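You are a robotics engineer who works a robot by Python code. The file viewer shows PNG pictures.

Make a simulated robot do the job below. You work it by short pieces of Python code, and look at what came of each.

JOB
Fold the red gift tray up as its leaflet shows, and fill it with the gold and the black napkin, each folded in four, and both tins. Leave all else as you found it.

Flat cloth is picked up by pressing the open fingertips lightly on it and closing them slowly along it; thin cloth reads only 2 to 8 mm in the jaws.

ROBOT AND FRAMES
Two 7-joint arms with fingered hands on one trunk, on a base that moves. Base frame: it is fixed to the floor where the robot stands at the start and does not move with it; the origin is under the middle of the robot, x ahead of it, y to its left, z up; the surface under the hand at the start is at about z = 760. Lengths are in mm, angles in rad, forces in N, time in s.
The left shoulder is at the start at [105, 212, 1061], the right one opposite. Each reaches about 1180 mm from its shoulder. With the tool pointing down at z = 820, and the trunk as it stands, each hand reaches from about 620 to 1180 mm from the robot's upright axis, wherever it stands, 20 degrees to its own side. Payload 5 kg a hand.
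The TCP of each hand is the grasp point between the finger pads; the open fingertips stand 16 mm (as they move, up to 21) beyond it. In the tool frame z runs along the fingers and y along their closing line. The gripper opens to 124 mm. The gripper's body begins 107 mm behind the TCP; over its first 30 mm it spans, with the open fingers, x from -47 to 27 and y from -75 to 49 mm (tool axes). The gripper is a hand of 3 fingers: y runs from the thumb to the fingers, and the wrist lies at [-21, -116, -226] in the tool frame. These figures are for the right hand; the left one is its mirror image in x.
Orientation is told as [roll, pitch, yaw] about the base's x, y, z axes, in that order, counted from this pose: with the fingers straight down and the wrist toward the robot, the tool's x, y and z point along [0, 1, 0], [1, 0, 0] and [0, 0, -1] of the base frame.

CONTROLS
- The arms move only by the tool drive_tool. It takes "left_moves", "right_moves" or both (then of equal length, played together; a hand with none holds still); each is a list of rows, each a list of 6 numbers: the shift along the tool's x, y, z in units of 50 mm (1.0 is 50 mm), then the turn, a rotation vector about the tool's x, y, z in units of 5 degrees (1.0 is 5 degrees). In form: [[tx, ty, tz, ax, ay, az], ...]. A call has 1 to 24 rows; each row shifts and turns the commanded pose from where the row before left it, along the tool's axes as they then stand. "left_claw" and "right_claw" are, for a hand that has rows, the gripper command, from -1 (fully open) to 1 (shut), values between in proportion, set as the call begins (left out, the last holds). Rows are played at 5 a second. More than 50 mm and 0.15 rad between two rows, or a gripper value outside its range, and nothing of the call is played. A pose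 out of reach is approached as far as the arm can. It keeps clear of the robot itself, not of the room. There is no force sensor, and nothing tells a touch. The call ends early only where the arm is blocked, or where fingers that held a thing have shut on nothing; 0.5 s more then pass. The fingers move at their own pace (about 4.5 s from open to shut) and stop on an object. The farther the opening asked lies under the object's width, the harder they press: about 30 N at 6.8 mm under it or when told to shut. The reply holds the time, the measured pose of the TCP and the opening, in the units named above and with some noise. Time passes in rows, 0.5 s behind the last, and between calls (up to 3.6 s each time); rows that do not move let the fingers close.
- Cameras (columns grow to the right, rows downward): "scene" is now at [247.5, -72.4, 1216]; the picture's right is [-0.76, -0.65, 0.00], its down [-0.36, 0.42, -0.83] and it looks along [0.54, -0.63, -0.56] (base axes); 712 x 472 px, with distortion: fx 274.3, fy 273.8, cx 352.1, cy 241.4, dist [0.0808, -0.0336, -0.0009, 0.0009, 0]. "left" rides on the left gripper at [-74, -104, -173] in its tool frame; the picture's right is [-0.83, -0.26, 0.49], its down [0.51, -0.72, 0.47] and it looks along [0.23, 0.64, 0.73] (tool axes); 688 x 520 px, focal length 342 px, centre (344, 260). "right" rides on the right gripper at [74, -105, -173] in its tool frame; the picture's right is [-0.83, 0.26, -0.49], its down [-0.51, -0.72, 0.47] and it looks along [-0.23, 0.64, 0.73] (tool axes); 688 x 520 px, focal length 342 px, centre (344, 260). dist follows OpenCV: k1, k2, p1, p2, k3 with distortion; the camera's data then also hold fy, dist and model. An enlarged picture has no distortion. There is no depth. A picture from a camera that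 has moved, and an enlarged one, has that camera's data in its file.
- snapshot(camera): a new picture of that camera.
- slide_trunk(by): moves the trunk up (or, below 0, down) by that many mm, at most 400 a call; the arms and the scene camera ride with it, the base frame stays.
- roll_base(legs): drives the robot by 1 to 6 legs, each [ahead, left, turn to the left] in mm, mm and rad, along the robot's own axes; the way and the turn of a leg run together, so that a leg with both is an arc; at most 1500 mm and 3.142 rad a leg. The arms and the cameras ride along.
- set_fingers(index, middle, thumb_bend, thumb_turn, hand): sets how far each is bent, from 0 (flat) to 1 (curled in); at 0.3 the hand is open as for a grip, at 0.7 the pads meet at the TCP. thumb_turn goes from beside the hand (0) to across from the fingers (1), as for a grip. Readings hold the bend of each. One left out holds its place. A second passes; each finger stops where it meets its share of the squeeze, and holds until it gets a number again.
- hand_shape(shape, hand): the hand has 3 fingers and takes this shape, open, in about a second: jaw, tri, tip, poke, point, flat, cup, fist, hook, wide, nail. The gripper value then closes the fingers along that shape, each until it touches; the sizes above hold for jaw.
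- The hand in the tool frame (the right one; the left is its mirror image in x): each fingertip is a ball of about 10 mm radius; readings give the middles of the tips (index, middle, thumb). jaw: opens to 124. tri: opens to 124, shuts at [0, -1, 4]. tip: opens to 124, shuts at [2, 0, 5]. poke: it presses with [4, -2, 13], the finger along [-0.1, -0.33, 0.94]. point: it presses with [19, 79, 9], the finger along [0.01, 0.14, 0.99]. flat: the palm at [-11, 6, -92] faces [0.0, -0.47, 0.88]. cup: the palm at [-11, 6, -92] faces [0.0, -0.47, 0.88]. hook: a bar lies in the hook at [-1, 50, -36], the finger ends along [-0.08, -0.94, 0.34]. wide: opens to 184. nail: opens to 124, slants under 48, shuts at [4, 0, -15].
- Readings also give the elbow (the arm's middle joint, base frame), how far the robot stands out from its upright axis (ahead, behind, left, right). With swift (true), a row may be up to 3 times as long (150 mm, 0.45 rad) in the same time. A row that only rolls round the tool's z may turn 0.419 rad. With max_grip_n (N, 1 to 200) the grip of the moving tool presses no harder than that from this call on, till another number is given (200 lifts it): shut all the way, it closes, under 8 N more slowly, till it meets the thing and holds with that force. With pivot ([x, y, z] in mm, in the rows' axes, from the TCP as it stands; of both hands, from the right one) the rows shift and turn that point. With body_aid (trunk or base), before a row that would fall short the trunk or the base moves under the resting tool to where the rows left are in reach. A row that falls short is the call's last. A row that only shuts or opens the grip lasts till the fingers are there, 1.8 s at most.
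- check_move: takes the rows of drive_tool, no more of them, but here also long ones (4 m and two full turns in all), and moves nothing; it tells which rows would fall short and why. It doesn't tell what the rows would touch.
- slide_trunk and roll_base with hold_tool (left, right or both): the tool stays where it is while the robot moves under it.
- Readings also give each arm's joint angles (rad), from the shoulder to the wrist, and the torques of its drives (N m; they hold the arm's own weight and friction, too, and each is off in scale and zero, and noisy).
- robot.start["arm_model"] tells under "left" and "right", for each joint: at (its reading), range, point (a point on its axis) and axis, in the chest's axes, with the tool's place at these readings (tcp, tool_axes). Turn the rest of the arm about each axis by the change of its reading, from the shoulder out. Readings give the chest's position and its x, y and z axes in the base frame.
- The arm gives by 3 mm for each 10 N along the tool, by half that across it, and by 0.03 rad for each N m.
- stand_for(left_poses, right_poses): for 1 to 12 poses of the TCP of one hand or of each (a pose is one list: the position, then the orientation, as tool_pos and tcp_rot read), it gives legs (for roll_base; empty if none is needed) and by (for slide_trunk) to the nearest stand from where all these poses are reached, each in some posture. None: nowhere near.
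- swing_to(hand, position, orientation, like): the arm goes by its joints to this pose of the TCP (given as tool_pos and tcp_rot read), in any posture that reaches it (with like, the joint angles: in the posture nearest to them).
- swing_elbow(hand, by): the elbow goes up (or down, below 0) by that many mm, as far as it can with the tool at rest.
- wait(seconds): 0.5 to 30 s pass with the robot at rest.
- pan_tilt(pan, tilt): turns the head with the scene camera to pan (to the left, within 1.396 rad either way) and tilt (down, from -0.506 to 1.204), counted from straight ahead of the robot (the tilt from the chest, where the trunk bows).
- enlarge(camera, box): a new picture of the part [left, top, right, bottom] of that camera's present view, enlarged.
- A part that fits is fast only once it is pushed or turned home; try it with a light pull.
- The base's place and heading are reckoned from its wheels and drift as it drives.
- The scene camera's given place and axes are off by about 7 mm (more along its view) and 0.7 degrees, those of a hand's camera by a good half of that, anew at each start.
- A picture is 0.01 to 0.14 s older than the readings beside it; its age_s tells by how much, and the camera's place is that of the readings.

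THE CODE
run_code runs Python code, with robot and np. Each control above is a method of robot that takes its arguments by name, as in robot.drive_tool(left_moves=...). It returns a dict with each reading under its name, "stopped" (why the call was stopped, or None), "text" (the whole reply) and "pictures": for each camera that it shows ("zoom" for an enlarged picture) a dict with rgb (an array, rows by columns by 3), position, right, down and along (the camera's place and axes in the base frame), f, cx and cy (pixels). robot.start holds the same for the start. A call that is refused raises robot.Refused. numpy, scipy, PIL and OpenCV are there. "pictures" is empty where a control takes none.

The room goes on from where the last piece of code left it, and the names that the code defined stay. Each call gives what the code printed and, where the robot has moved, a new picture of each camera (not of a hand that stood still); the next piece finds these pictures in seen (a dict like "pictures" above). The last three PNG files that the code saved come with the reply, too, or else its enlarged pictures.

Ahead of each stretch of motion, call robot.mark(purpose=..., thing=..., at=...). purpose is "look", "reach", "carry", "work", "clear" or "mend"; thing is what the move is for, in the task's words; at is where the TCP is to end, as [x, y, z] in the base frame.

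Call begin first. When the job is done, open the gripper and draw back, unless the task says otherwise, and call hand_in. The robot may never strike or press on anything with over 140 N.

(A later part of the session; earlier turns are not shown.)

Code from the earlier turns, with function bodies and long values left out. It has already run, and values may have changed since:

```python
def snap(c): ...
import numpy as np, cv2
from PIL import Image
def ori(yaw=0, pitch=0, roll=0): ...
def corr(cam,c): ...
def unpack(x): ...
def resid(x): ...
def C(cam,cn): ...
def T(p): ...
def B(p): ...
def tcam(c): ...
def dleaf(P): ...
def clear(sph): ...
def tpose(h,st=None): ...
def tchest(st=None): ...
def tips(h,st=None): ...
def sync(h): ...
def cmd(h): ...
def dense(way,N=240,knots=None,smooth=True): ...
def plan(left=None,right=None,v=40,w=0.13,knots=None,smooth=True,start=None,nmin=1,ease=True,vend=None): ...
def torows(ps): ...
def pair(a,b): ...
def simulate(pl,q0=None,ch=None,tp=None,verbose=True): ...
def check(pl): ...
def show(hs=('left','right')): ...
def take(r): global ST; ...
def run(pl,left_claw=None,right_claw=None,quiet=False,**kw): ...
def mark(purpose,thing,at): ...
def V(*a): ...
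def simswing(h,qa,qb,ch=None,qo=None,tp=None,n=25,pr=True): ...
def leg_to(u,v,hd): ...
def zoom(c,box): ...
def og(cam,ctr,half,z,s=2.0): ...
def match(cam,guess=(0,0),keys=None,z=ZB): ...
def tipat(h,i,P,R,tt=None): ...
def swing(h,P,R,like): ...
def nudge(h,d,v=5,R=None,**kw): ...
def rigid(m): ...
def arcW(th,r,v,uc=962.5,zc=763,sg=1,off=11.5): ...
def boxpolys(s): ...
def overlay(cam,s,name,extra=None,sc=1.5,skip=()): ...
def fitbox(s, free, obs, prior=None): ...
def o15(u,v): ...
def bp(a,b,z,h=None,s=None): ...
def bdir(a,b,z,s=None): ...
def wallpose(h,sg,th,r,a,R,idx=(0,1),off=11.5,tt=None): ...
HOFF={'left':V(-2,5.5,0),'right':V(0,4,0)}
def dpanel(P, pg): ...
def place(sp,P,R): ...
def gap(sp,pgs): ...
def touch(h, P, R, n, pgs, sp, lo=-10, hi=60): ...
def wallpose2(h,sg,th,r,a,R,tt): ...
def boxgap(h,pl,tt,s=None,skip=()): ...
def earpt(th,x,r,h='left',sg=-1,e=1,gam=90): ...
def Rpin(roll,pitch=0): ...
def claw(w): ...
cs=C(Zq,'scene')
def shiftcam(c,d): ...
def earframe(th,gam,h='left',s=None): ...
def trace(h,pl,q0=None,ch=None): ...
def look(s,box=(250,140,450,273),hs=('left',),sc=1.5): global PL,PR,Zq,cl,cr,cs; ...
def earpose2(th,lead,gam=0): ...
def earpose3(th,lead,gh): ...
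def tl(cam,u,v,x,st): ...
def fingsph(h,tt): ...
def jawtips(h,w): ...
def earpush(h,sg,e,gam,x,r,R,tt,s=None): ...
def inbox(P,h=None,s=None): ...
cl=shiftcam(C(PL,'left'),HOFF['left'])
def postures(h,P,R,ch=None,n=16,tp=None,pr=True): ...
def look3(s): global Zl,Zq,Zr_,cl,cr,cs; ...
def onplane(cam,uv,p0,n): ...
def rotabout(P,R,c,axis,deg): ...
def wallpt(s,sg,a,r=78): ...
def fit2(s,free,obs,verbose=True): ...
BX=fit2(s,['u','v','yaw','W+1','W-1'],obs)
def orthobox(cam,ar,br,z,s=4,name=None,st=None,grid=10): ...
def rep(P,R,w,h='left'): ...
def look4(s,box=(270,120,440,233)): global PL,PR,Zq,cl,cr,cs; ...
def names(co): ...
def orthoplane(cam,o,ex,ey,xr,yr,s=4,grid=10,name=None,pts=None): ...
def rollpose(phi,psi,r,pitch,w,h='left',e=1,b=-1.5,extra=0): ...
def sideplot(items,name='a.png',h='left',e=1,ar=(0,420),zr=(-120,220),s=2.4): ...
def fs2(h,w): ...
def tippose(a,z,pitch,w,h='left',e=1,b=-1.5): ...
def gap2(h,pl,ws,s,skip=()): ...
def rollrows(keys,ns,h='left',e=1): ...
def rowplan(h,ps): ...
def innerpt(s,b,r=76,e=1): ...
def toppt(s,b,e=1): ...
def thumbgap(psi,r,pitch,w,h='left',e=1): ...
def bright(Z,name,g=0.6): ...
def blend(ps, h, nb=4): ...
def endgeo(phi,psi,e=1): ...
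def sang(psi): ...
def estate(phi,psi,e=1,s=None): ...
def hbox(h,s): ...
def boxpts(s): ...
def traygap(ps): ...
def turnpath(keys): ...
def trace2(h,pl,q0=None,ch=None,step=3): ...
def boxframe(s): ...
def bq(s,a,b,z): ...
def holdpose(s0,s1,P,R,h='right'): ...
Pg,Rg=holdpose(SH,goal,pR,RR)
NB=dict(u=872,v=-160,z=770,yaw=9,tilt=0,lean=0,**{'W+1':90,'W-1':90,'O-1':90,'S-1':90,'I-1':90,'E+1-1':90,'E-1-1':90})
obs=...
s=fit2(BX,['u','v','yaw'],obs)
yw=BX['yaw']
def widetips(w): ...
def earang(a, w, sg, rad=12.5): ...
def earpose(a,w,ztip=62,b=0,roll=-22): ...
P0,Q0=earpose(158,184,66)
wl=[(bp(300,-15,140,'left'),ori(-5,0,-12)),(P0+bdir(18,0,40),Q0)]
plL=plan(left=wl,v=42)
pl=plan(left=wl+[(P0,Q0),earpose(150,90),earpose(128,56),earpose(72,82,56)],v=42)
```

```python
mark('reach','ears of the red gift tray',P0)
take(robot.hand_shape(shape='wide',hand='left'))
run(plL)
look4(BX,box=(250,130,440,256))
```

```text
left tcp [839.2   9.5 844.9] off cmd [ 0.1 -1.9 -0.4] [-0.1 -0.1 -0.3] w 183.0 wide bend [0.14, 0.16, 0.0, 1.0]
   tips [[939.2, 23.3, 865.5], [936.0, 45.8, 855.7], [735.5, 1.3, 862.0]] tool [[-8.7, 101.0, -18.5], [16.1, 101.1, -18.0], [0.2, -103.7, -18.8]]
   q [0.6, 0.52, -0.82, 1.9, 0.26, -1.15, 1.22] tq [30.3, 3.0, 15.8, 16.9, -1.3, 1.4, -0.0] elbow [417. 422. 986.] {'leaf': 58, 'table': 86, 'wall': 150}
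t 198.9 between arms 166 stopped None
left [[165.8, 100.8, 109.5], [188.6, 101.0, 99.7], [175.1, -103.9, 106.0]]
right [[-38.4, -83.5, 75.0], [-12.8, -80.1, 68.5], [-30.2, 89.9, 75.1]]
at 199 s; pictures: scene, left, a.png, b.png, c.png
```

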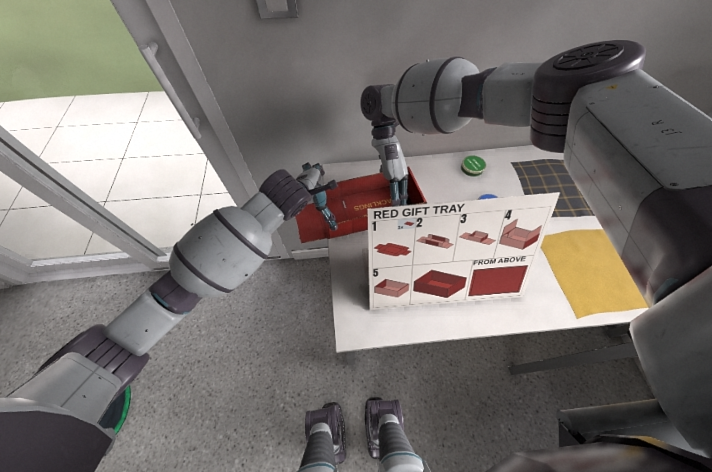

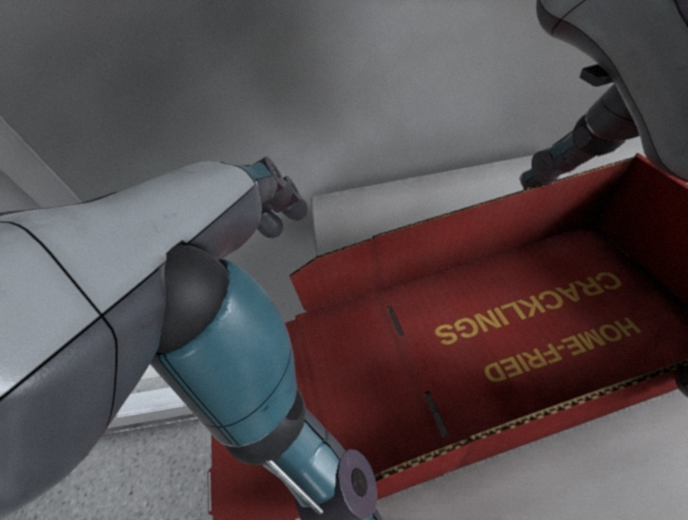

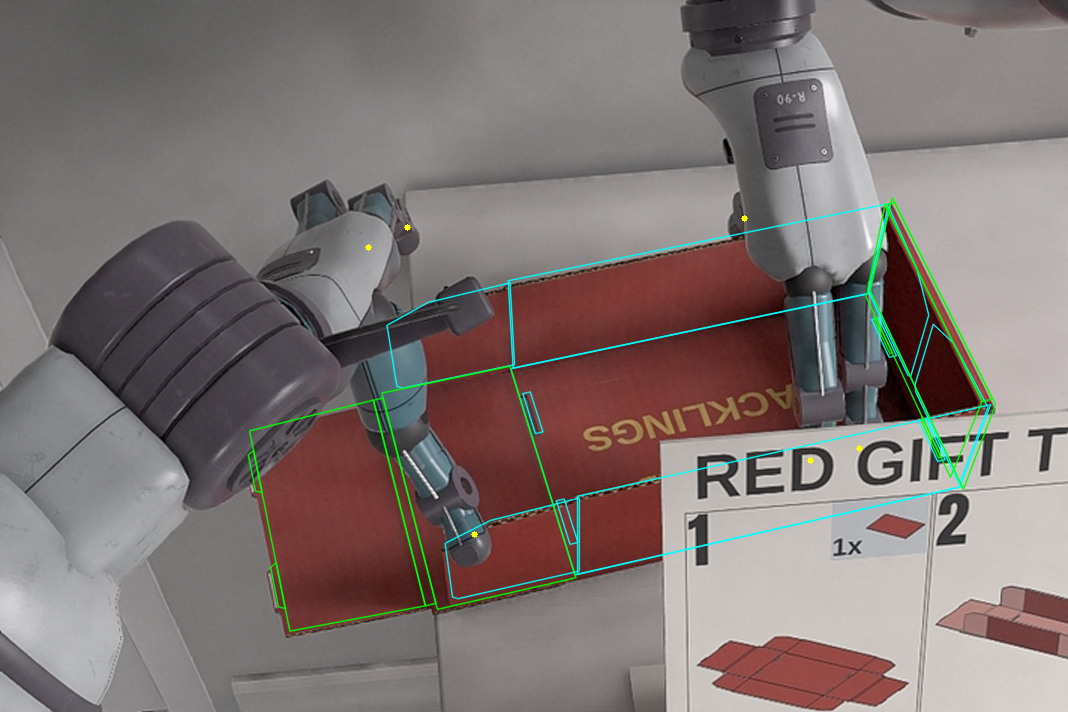

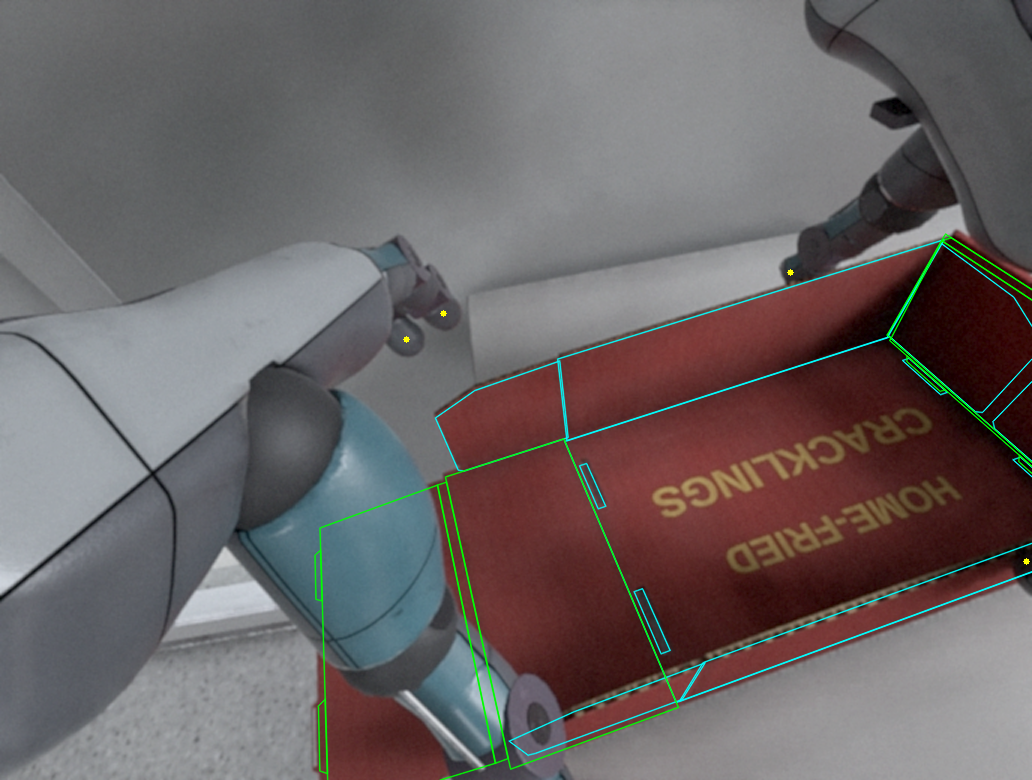

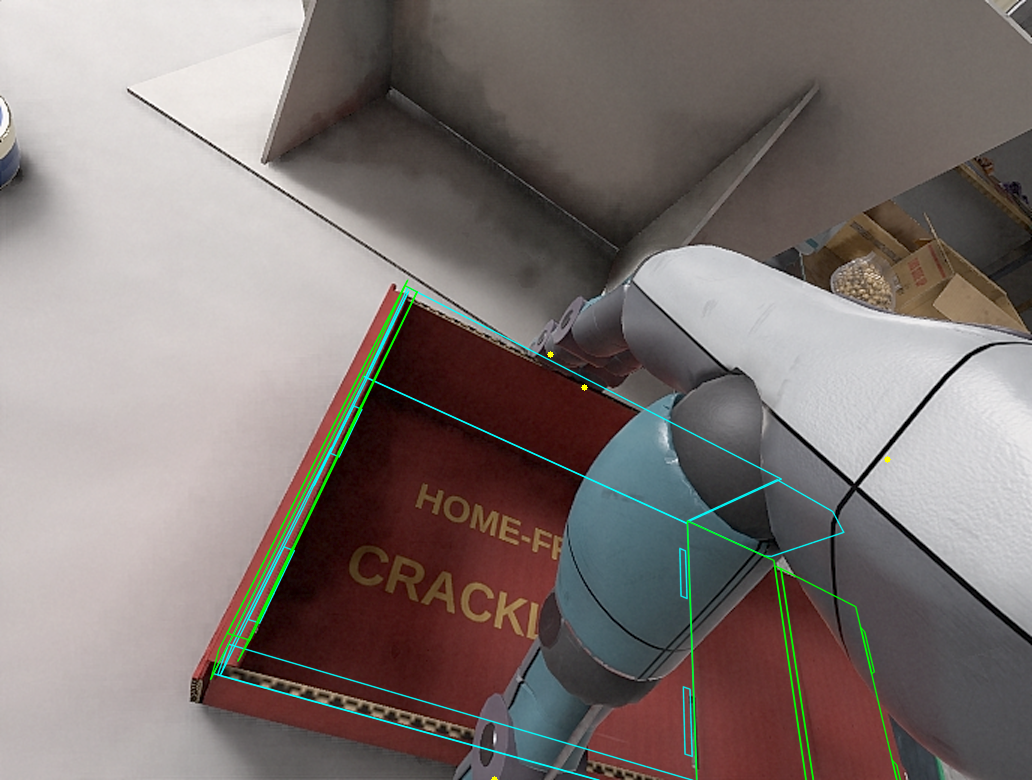

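```python
bright(zoom('left',[560,140,688,330]),'c.png',0.5)
P0,Q0=earpose(160,184,66,b=1)
mark('reach','ears of the red gift tray',P0)
run(plan(left=[(P0,Q0)],v=14))
N=22;ps=[]
for k in range(1,N+1):
    w=max(56,184-5.9*k);a=np.interp(w,[56,75,100,130,184],[130,145,155,160,160]);ps.append(earpose(a,w,np.interp(w,[56,130,184],[58,61,66]),b=1))
pl=rowplan('left',ps);simulate(pl)
mark('work','ears of the red gift tray',ps[-1][0])
run(pl,left_claw=1-2*56/184,max_grip_n=25)
st=dict(BX,**{'E+1+1':99,'E-1+1':86})
Zq=zoom('scene',(270,150,440,263));cs=C(Zq,'scene');overlay(cs,st,'a.png',tips('left')-HOFF['left'])
PL=snap('left');cl=shiftcam(C(PL,'left'),HOFF['left']);overlay(cl,st,'b.png',tips('left')-HOFF['left'])
print([inbox(t,'left').round(1) for t in tips('left')])
```

```text
left tcp [841.8  -5.6 804.4] off cmd [-0.7 -1.2 -0.9] [-0.2  0.3 -0.1] w 183.6 wide bend [0.14, 0.16, 0.0, 1.0]
   tips [[941.9, 8.5, 824.3], [938.6, 31.0, 814.5], [738.5, -14.3, 823.0]] tool [[-8.7, 101.0, -18.5], [16.1, 101.1, -18.0], [-0.5, -103.5, -19.3]]
   q [0.58, 0.48, -0.85, 1.81, 0.21, -1.09, 1.23] tq [29.8, 1.0, 15.5, 17.3, -1.2, 1.4, 0.2] elbow [413. 405. 975.] {'leaf': 46, 'table': 42, 'wall': 147}
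t 200.3 between arms 148 stopped None
sim left 22 rows {'leaf': 39, 'table': 42, 'wall': 143, 'err': 0, 'dq': 0} q [ 0.6   0.45 -0.86  1.82  0.2  -1.13  1.23] elbow [423. 389. 973.]
between arms 132
left tcp [845.9 -25.8 817.5] off cmd [ 0.2 -0.2 -0.7] [ 0.  -0.1  0.1] w 53.2 wide bend [0.53, 0.52, 0.52, 1.0]
   tips [[882.1, -30.1, 816.2], [881.3, -7.1, 807.3], [809.5, -31.7, 814.0]] tool [[-8.5, 35.1, 4.9], [16.0, 37.8, 4.6], [1.1, -36.9, 3.2]]
   q [0.59, 0.44, -0.85, 1.82, 0.19, -1.13, 1.23] tq [31.0, -2.1, 14.2, 18.0, -0.9, 1.8, 0.2] elbow [422. 387. 971.] {'leaf': 38, 'table': 36, 'wall': 206}
t 205.0 between arms 130 stopped None
[array([121.8,  36.3,  60.2]), array([144.6,  38.9,  51.3]), array([131.2, -35.8,  58. ])]
at 205 s; pictures: scene, left, c.png, a.png, b.png
```

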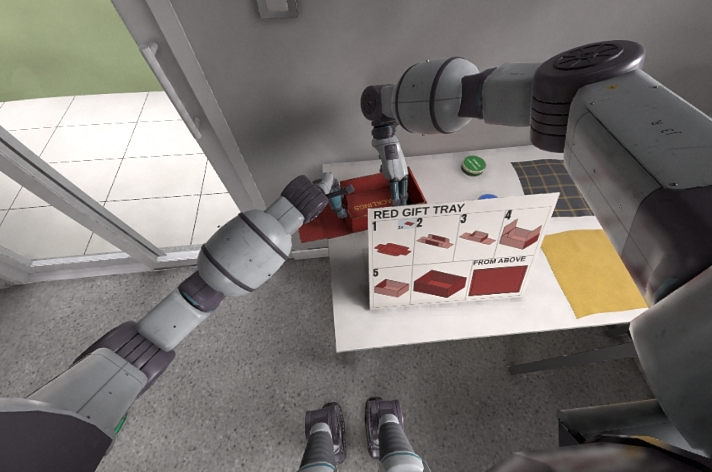

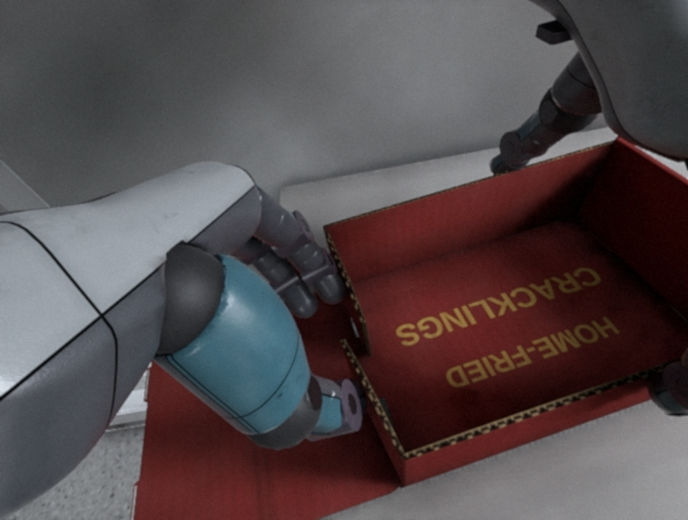

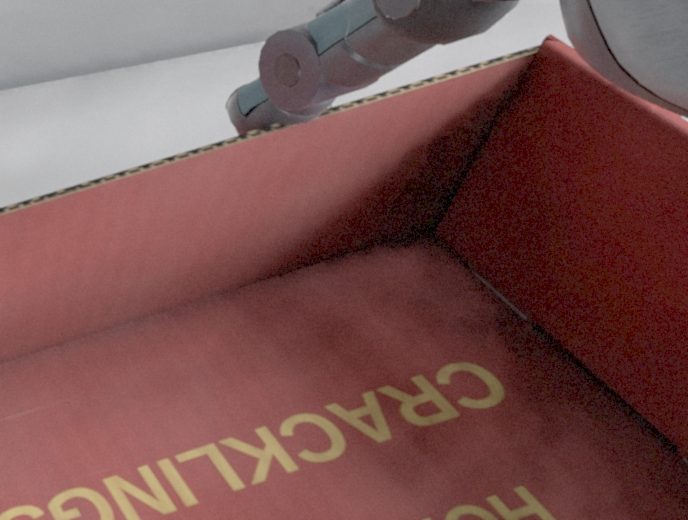

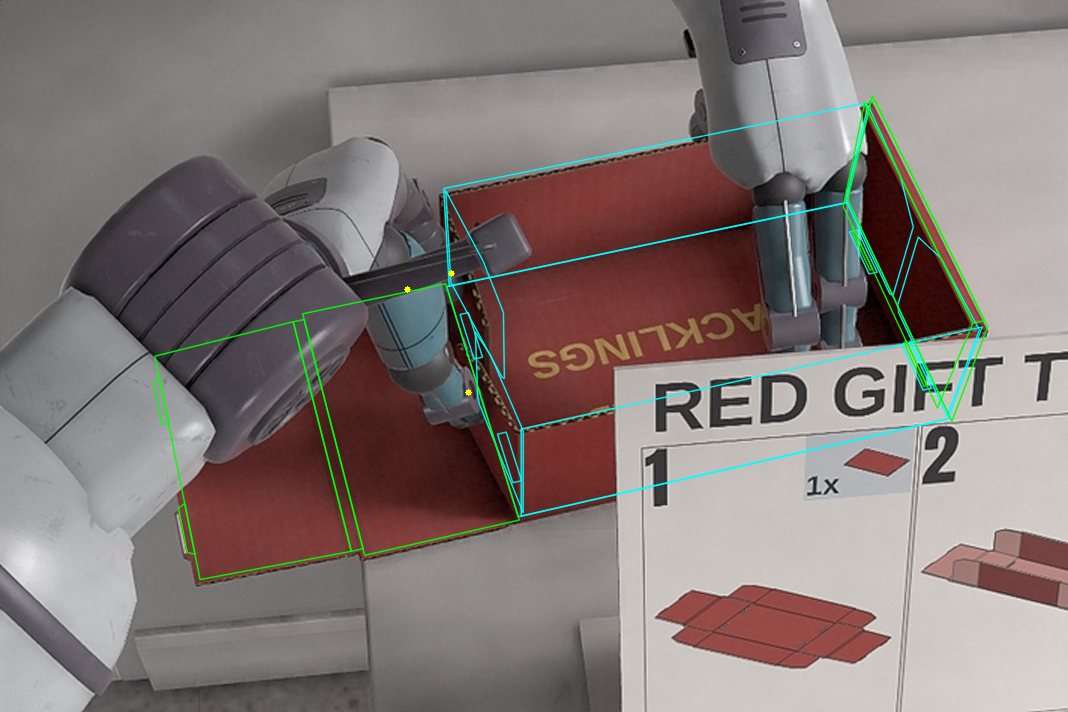

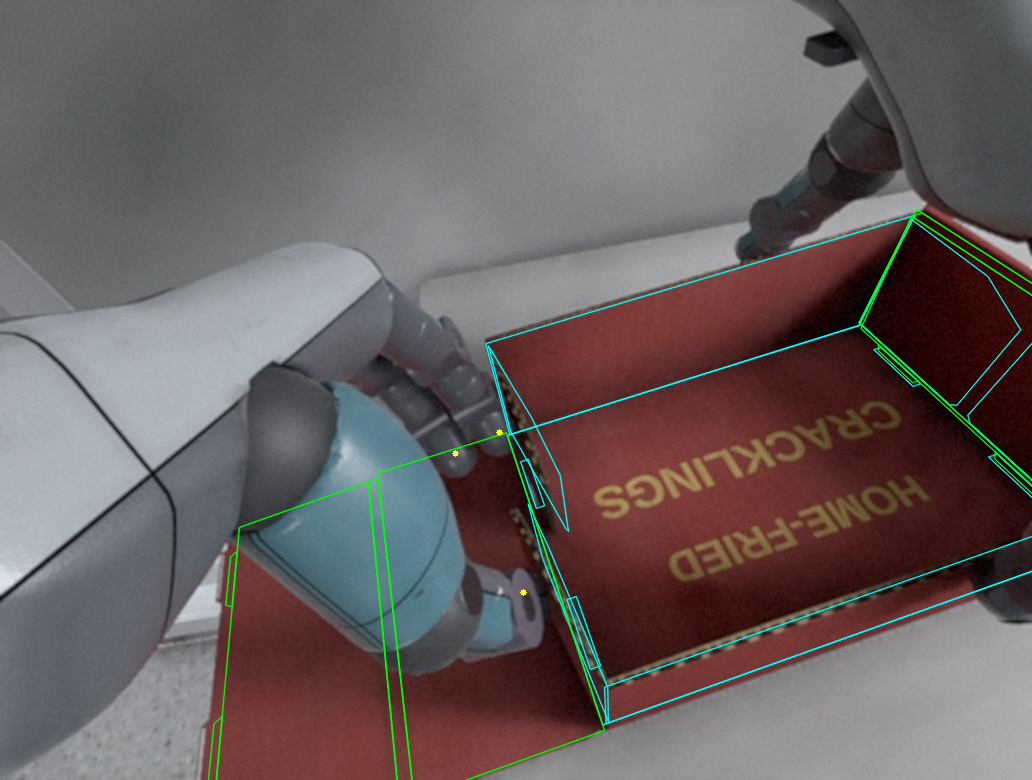

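```python
ps=[earpose(a,80,z,b=1,roll=r_) for a,z,r_ in zip([120,109,98,88,80,73,70],[58,57,56,55,54,54,54],[-22,-23,-24,-25,-25,-25,-25])]
pl=rowplan('left',ps);simulate(pl)
mark('work','ears of the red gift tray',ps[-1][0])
run(pl,left_claw=1-2*86/184)
st=dict(BX,**{'E+1+1':163,'E-1+1':163})
Zq=zoom('scene',(270,150,440,263));cs=C(Zq,'scene');overlay(cs,st,'a.png',tips('left')-HOFF['left'])
PL=snap('left');cl=shiftcam(C(PL,'left'),HOFF['left']);overlay(cl,st,'b.png',tips('left')-HOFF['left'])
print([inbox(t,'left').round(1) for t in tips('left')])
```

```text
sim left 7 rows {'leaf': 35, 'table': 32, 'wall': 198, 'err': 0, 'dq': 0} q [ 0.61  0.35 -0.87  1.74  0.15 -1.1   1.26] elbow [433. 342. 959.]
between arms 76
left tcp [856.6 -78.8 814.4] off cmd [1.8 5.9 0.3] [-0.4 -0.1  1.1] w 83.6 wide bend [0.42, 0.44, 0.43, 1.0]
   tips [[910.8, -79.9, 813.4], [903.5, -57.5, 803.8], [806.8, -88.3, 810.4]] tool [[-8.9, 53.2, 5.3], [16.3, 49.8, 4.0], [0.9, -50.7, 4.0]]
   q [0.6, 0.35, -0.86, 1.74, 0.14, -1.1, 1.27] tq [30.4, -16.8, 7.0, 23.6, 1.6, 4.4, 0.0] elbow [431. 344. 959.] {'leaf': 39, 'table': 32, 'wall': 178}
t 206.9 between arms 82 stopped None
[array([68.2, 57. , 57.4]), array([91.4, 53.2, 47.8]), array([ 75.6, -47. ,  54.4])]
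at 207 s; pictures: scene, right, left, a.png, b.png
```

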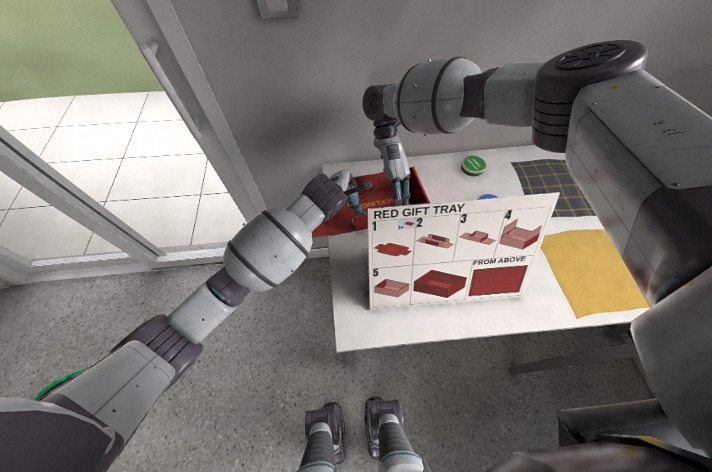

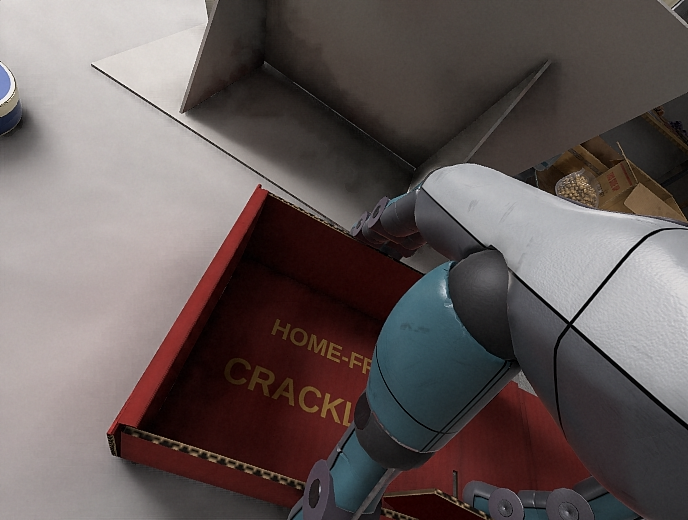

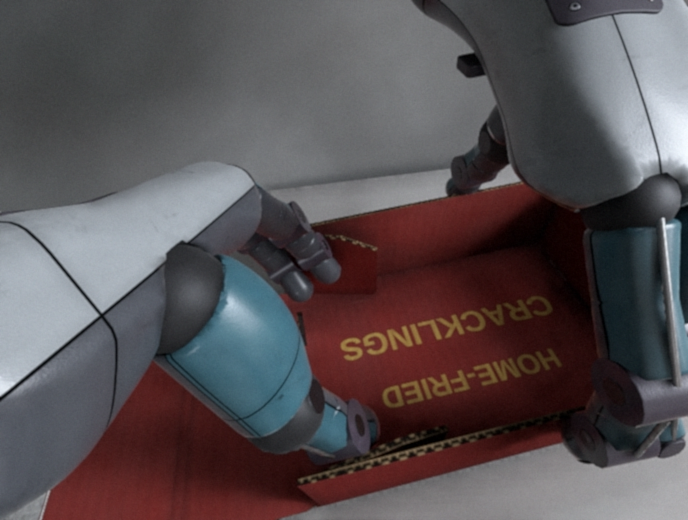

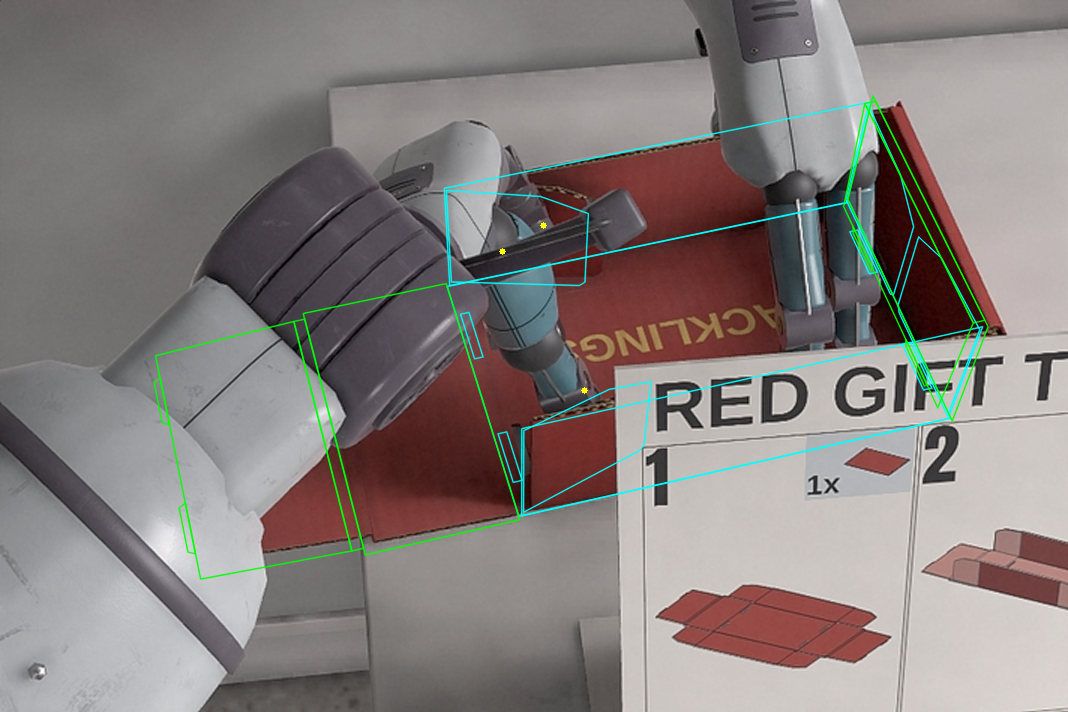

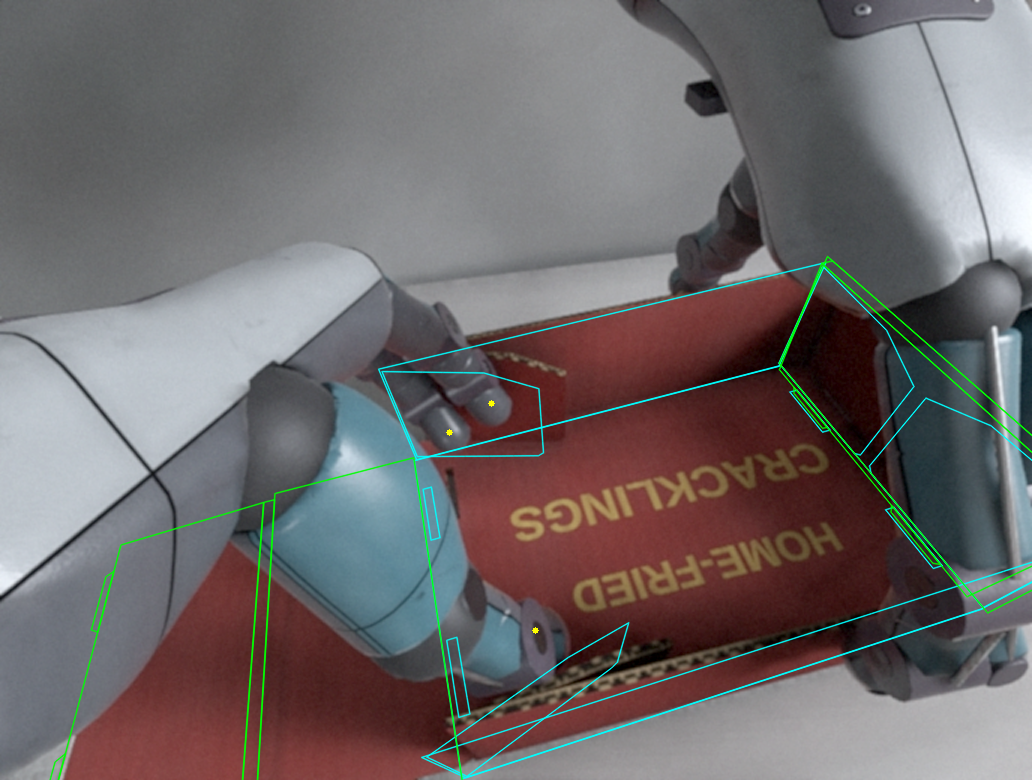

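```python
BX['v']-=7;BX['u']+=3;BX['yaw']=7;yw=7.0
ways=[earpose(105,70,58,b=0,roll=-24),earpose(150,70,66,b=0,roll=-22),(bp(225,-5,100,'left'),ori(yw-30,10,-15)),(bp(320,-3,80,'left'),ori(yw-68,30,-5)),tippose(318,45,43,124)]
pl=plan(left=ways,v=30,w=0.13);print(len(pl['left']));simulate(pl);trace2('left',pl,step=5)
print(gap2('left',pl,[66]*len(pl['left']),dict(BX,**{'E+1+1':170,'E-1+1':170})))
```

```text
18
sim left 17 rows {'leaf': 39, 'table': 32, 'wall': 178, 'err': 0, 'dq': 8} q [ 0.64  0.69 -0.76  1.07  2.42 -1.23 -1.94] elbow [ 416.  491. 1035.]
between arms 82
0 [0.61, 0.38, -0.86, 1.76, 0.18, -1.1, 1.23] el [433. 358. 965.] e 0.0 0.000
5 [0.68, 0.7, -0.91, 1.89, 0.49, -0.86, 0.85] el [ 423.  492. 1040.] e 0.0 0.000
10 [0.91, 0.98, -1.29, 1.74, 1.91, -0.22, -0.77] el [ 425.  585. 1155.] e 0.0 0.000
15 [0.63, 0.72, -0.76, 1.15, 2.42, -1.14, -1.88] el [ 406.  503. 1039.] e 0.0 0.000
16 [0.64, 0.69, -0.76, 1.07, 2.42, -1.23, -1.94] el [ 416.  491. 1035.] e 0.0 0.000 
 max err 0.0 max dq/row 0.81
[2, 7, 13, 30, 47, 61, 75, 77, 74, 69, 66, 68, 74, 81, 69, 56, 52, 51]
at 207 s; pictures: none, as the robot has not moved
```

```python
ways=[earpose(105,70,58,b=0,roll=-23),earpose(150,70,66,b=0,roll=-15),(bp(205,-5,95,'left'),ori(yw-25,0,-3)),(bp(270,-3,85,'left'),ori(yw-65,6,4)),(bp(330,-2,50,'left'),ori(yw-86,25,0)),tippose(318,40,43,124)]
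pl=plan(left=ways,v=30,w=0.135);print(len(pl['left']));simulate(pl);trace2('left',pl,step=3)
print(gap2('left',pl,[66]*len(pl['left']),dict(BX,**{'E+1+1':170,'E-1+1':170})))
```

```text
20
sim left 19 rows {'leaf': 39, 'table': 32, 'wall': 178, 'err': 0, 'dq': 4} q [ 0.64  0.68 -0.76  1.05  2.41 -1.23 -1.94] elbow [ 417.  487. 1032.]
between arms 82
0 [0.62, 0.38, -0.87, 1.76, 0.18, -1.11, 1.23] el [434. 357. 965.] e 0.0 0.000
3 [0.69, 0.51, -0.91, 1.85, 0.28, -1.21, 1.04] el [ 450.  416. 1002.] e 0.0 0.000
6 [0.79, 0.64, -0.99, 1.88, 0.5, -1.12, 0.67] el [ 467.  468. 1050.] e 0.0 0.000
9 [0.85, 0.78, -1.08, 1.85, 0.79, -0.83, 0.2] el [ 460.  520. 1095.] e 0.0 0.000
12 [0.91, 0.89, -1.17, 1.73, 1.43, -0.6, -0.59] el [ 450.  556. 1133.] e 0.0 0.000
15 [0.71, 0.82, -0.9, 1.42, 2.17, -0.9, -1.56] el [ 417.  536. 1079.] e 0.0 0.000
18 [0.64, 0.68, -0.76, 1.05, 2.41, -1.23, -1.94] el [ 417.  487. 1032.] e 0.0 0.000 
 max err 0.0 max dq/row 0.40
[2, 7, 13, 29, 42, 53, 62, 70, 77, 75, 72, 69, 70, 69, 65, 57, 50, 45, 46, 50]
at 207 s; pictures: none, as the robot has not moved
```

```python
mark('reach','second end wall of the red gift tray',ways[-1][0])
run(pl,left_claw=1-2*66/184)
BX['E+1+1']=89;BX['E-1+1']=94
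look4(BX,box=(250,130,440,256))
```

```text
left tcp [821.2 206.1 750.2] off cmd [ 0.4 -1.5 -0.9] [-0.3 -0.2 -0.1] w 65.4 wide bend [0.49, 0.49, 0.49, 1.0]
   tips [[817.8, 171.4, 775.1], [840.1, 174.1, 774.9], [817.7, 235.4, 717.5]] tool [[-7.5, 41.9, 5.2], [15.0, 41.7, 5.4], [-0.1, -43.9, 3.6]]
   q [0.65, 0.68, -0.78, 1.05, 2.44, -1.23, -1.96] tq [32.9, 15.3, 15.8, 12.5, 1.5, -0.6, 0.2] elbow [ 421.  488. 1034.] {'leaf': 257, 'table': 136, 'wall': 225}
t 211.8 between arms 273 stopped None
left [[337.9, -8.9, 19.1], [337.9, 13.6, 18.9], [401.5, -1.2, -38.5]]
right [[-33.7, -84.5, 74.3], [-8.2, -81.7, 67.3], [-23.1, 90.2, 73.9]]
at 212 s; pictures: scene, right, left, a.png, b.png, c.png
```

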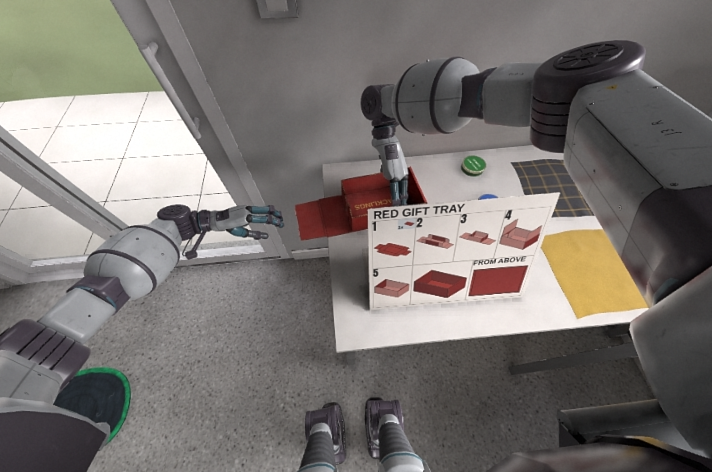

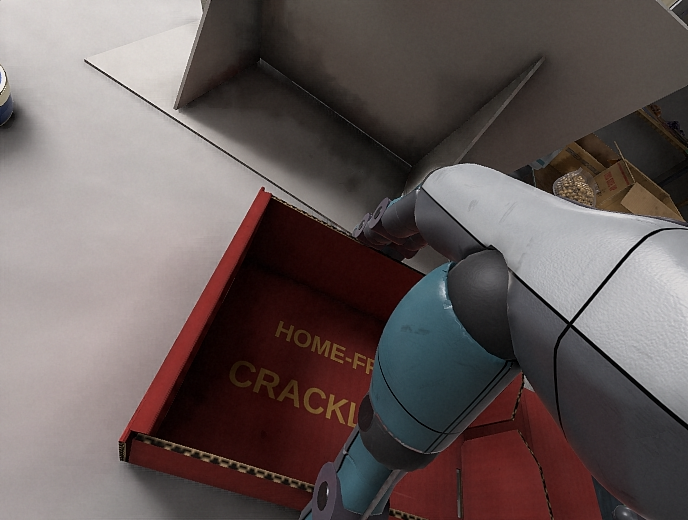

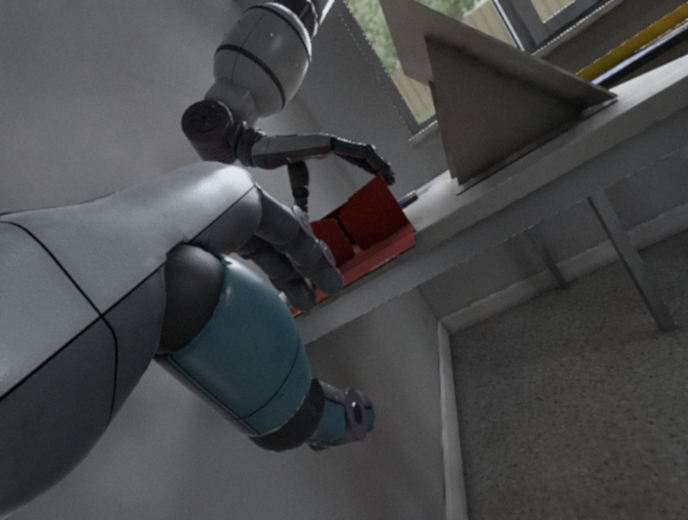

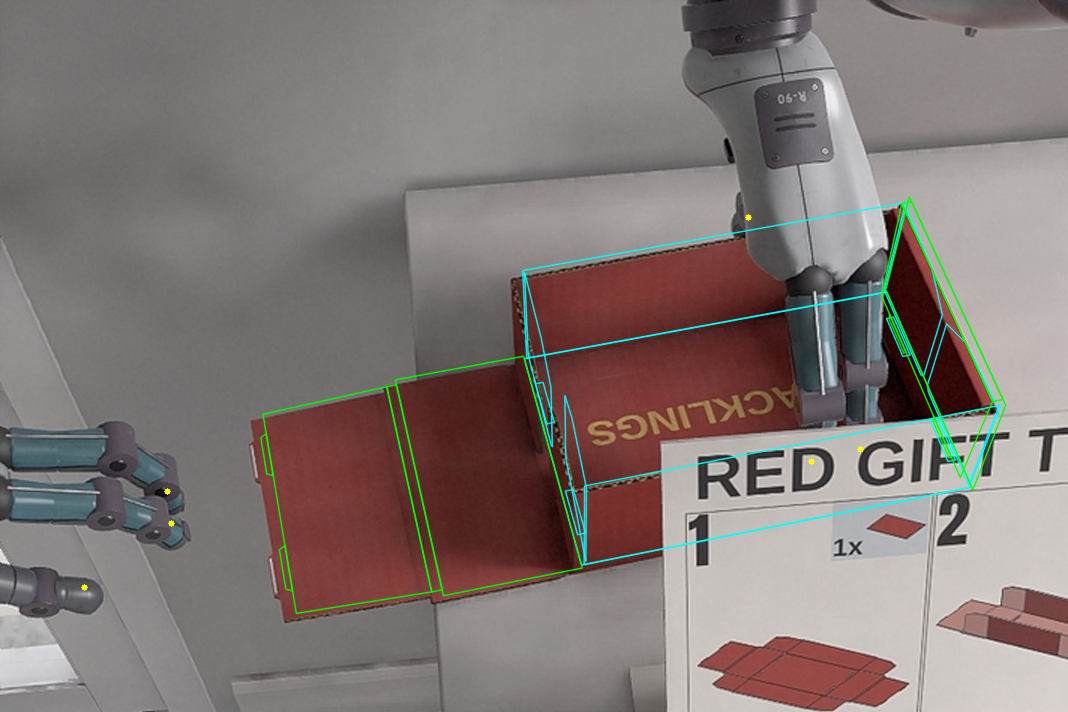

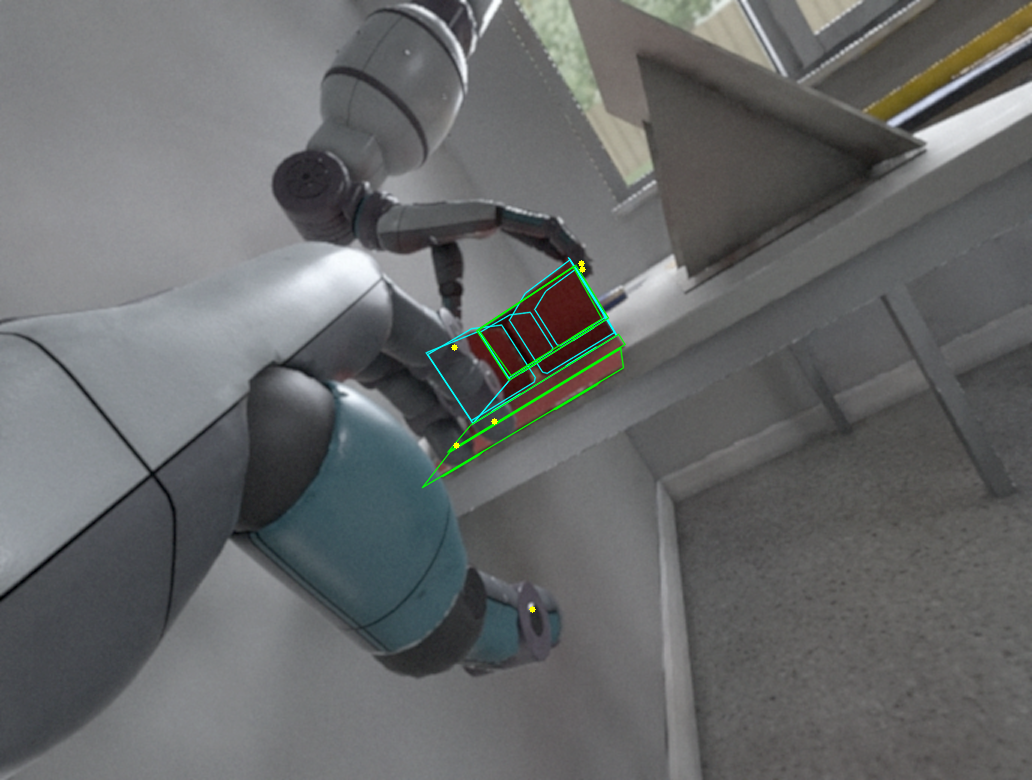

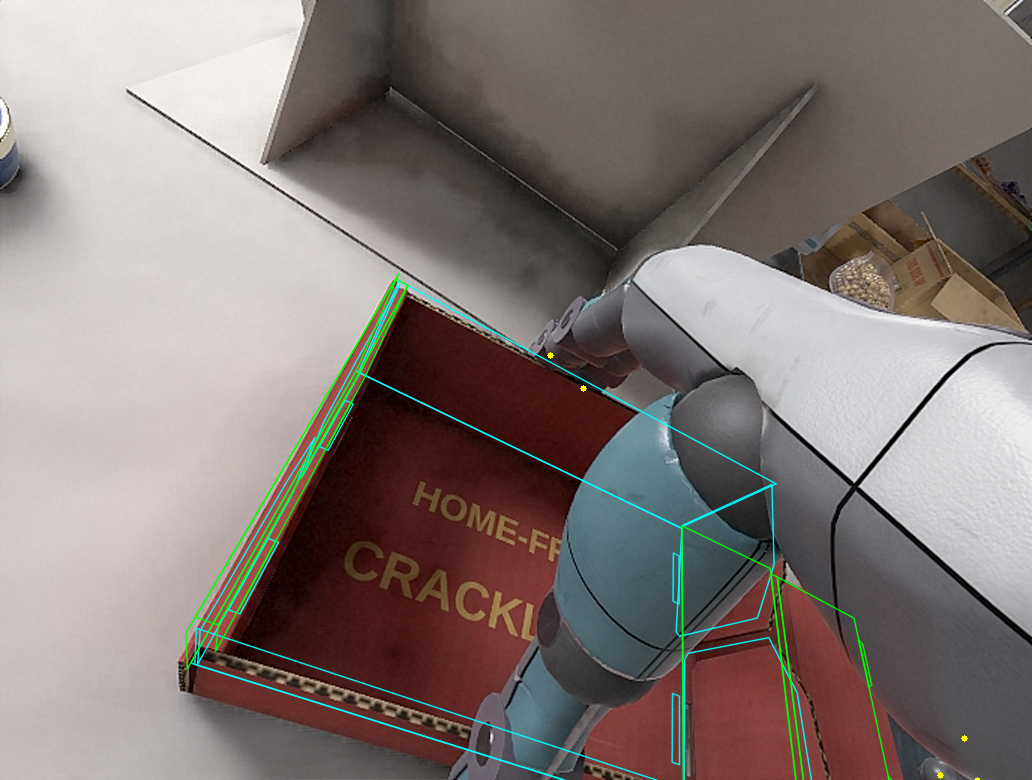

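```python
obs=[(cs,(251,421),lambda q:bq(q,279,71,0)),(cs,(285,620),lambda q:bq(q,279,-71,0)),(cs,(434,602),lambda q:bq(q,197,-78.5,0)),(cs,(513,280),lambda q:bq(q,114.5,76.5,77.5)),(cs,(896,207),lambda q:bq(q,-117,78.5,79)),(cs,(996,408),lambda q:bq(q,-117,-78.5,79))]
s=fit2(BX,['u','v','yaw'],obs);BX.update(s);BX['u']+=1.5;yw=BX['yaw']
Z1=zoom('scene',[330,165,400,235]);c1=C(Z1,'scene')
i1=orthobox(c1,(40,140),(-95,95),77.5,4);i2=orthobox(c1,(40,140),(-95,95),0,4)
Image.fromarray(np.hstack([i1,i2])).save('a.png')
bright(zoom('left',[300,160,440,290]),'b.png',0.5)
```

```text
{'u': np.float64(866.6), 'v': np.float64(-160.9), 'yaw': np.float64(7.3)} [[0.2, 0.3], [0.1, 1.0], [-0.7, 0.8], [-0.1, -1.7], [1.2, -2.8], [-0.7, 2.0]]
at 212 s; pictures: a.png, b.png
```

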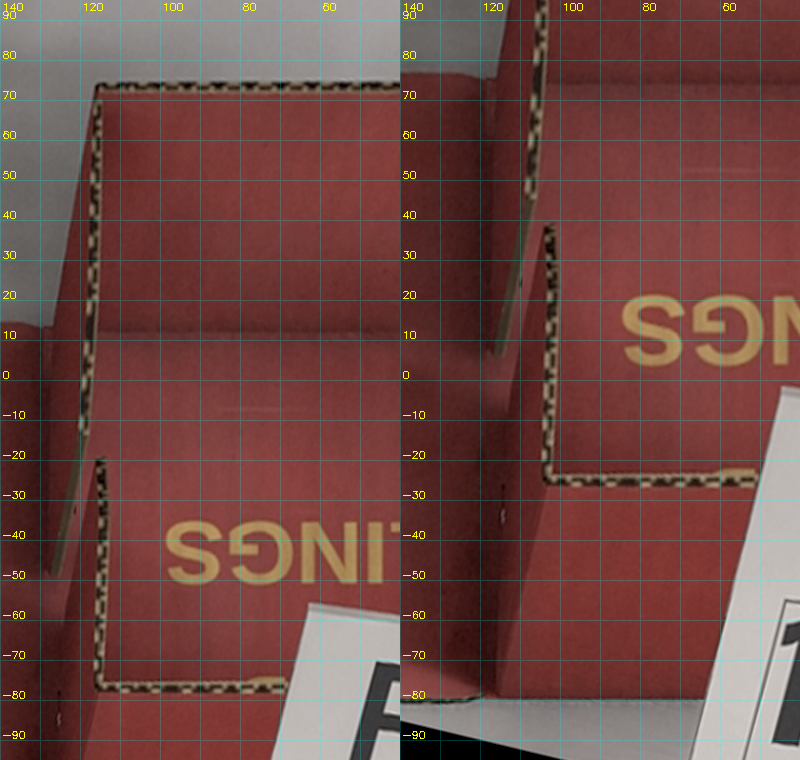

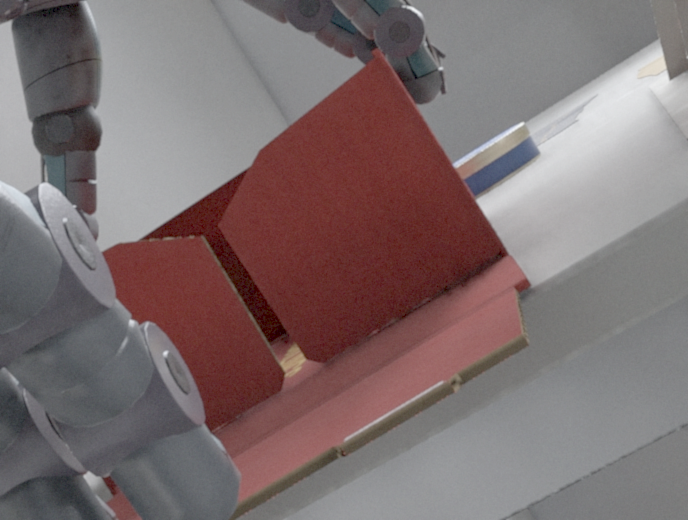

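```python
BX['O+1']=0.5
app=[tippose(308,5,43,124),tippose(301,-29,43,124),tippose(280,-37,44,124),tippose(262,-32,45,124)]
lift=[rollpose(*a) for a in [(13,6,58,46,124),(27,13,58,47,124),(41,21,58,48,124)]]
plA=plan(left=app,v=20);n=len(plA['left']);print(gap2('left',plA,[124]*n,BX))
pl=plan(left=app+lift,v=18);print(len(pl['left']));simulate(pl);trace2('left',pl,step=6)
mark('work','second end wall of the red gift tray',lift[-1][0])
take(robot.hand_shape(shape='jaw',hand='left'))
run(pl)
look4(estate(41,21),box=(250,130,440,256))
```

```text
[37, 30, 20, 16, 21, 22, 15, 8, 3]
17
sim left 16 rows {'leaf': 186, 'table': 80, 'wall': 218, 'err': 0, 'dq': 1} q [ 0.65  0.65 -0.78  1.24  2.45 -1.09 -1.86] elbow [ 421.  476. 1025.]
between arms 237
0 [0.65, 0.68, -0.78, 1.03, 2.44, -1.23, -1.97] el [ 420.  485. 1032.] e 0.0 0.000
6 [0.68, 0.52, -0.8, 0.81, 2.43, -1.28, -2.09] el [ 447.  420. 1002.] e 0.0 0.000
12 [0.64, 0.65, -0.78, 1.16, 2.45, -1.14, -1.91] el [ 420.  473. 1022.] e 0.0 0.000
15 [0.65, 0.65, -0.78, 1.24, 2.45, -1.09, -1.86] el [ 421.  476. 1025.] e 0.0 0.000 
 max err 0.0 max dq/row 0.07
left tcp [829.7 109.7 807.6] off cmd [-0.1 -1.2 -0.7] [-0.1 -0.   0.1] w 121.6 jaw bend [0.3, 0.3, 0.3, 0.97]
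   tips [[826.8, 58.0, 858.8], [851.0, 61.8, 858.9], [824.2, 155.6, 752.5]] tool [[-9.6, 72.1, 3.7], [14.9, 71.7, 3.2], [0.4, -71.9, 2.4]]
   q [0.64, 0.64, -0.76, 1.23, 2.44, -1.09, -1.85] tq [32.9, 10.9, 17.0, 14.7, 1.6, -0.4, 0.2] elbow [ 420.  473. 1022.] {'leaf': 173, 'table': 93, 'wall': 219}
t 216.3 between arms 214 stopped None
left [[217.6, -11.3, 102.8], [218.3, 13.2, 102.9], [314.7, -1.5, -3.5]]
right [[-40.0, -83.2, 74.2], [-14.6, -80.3, 67.2], [-28.7, 91.4, 73.4]]
at 216 s; pictures: scene, left, a.png, b.png, c.png
```

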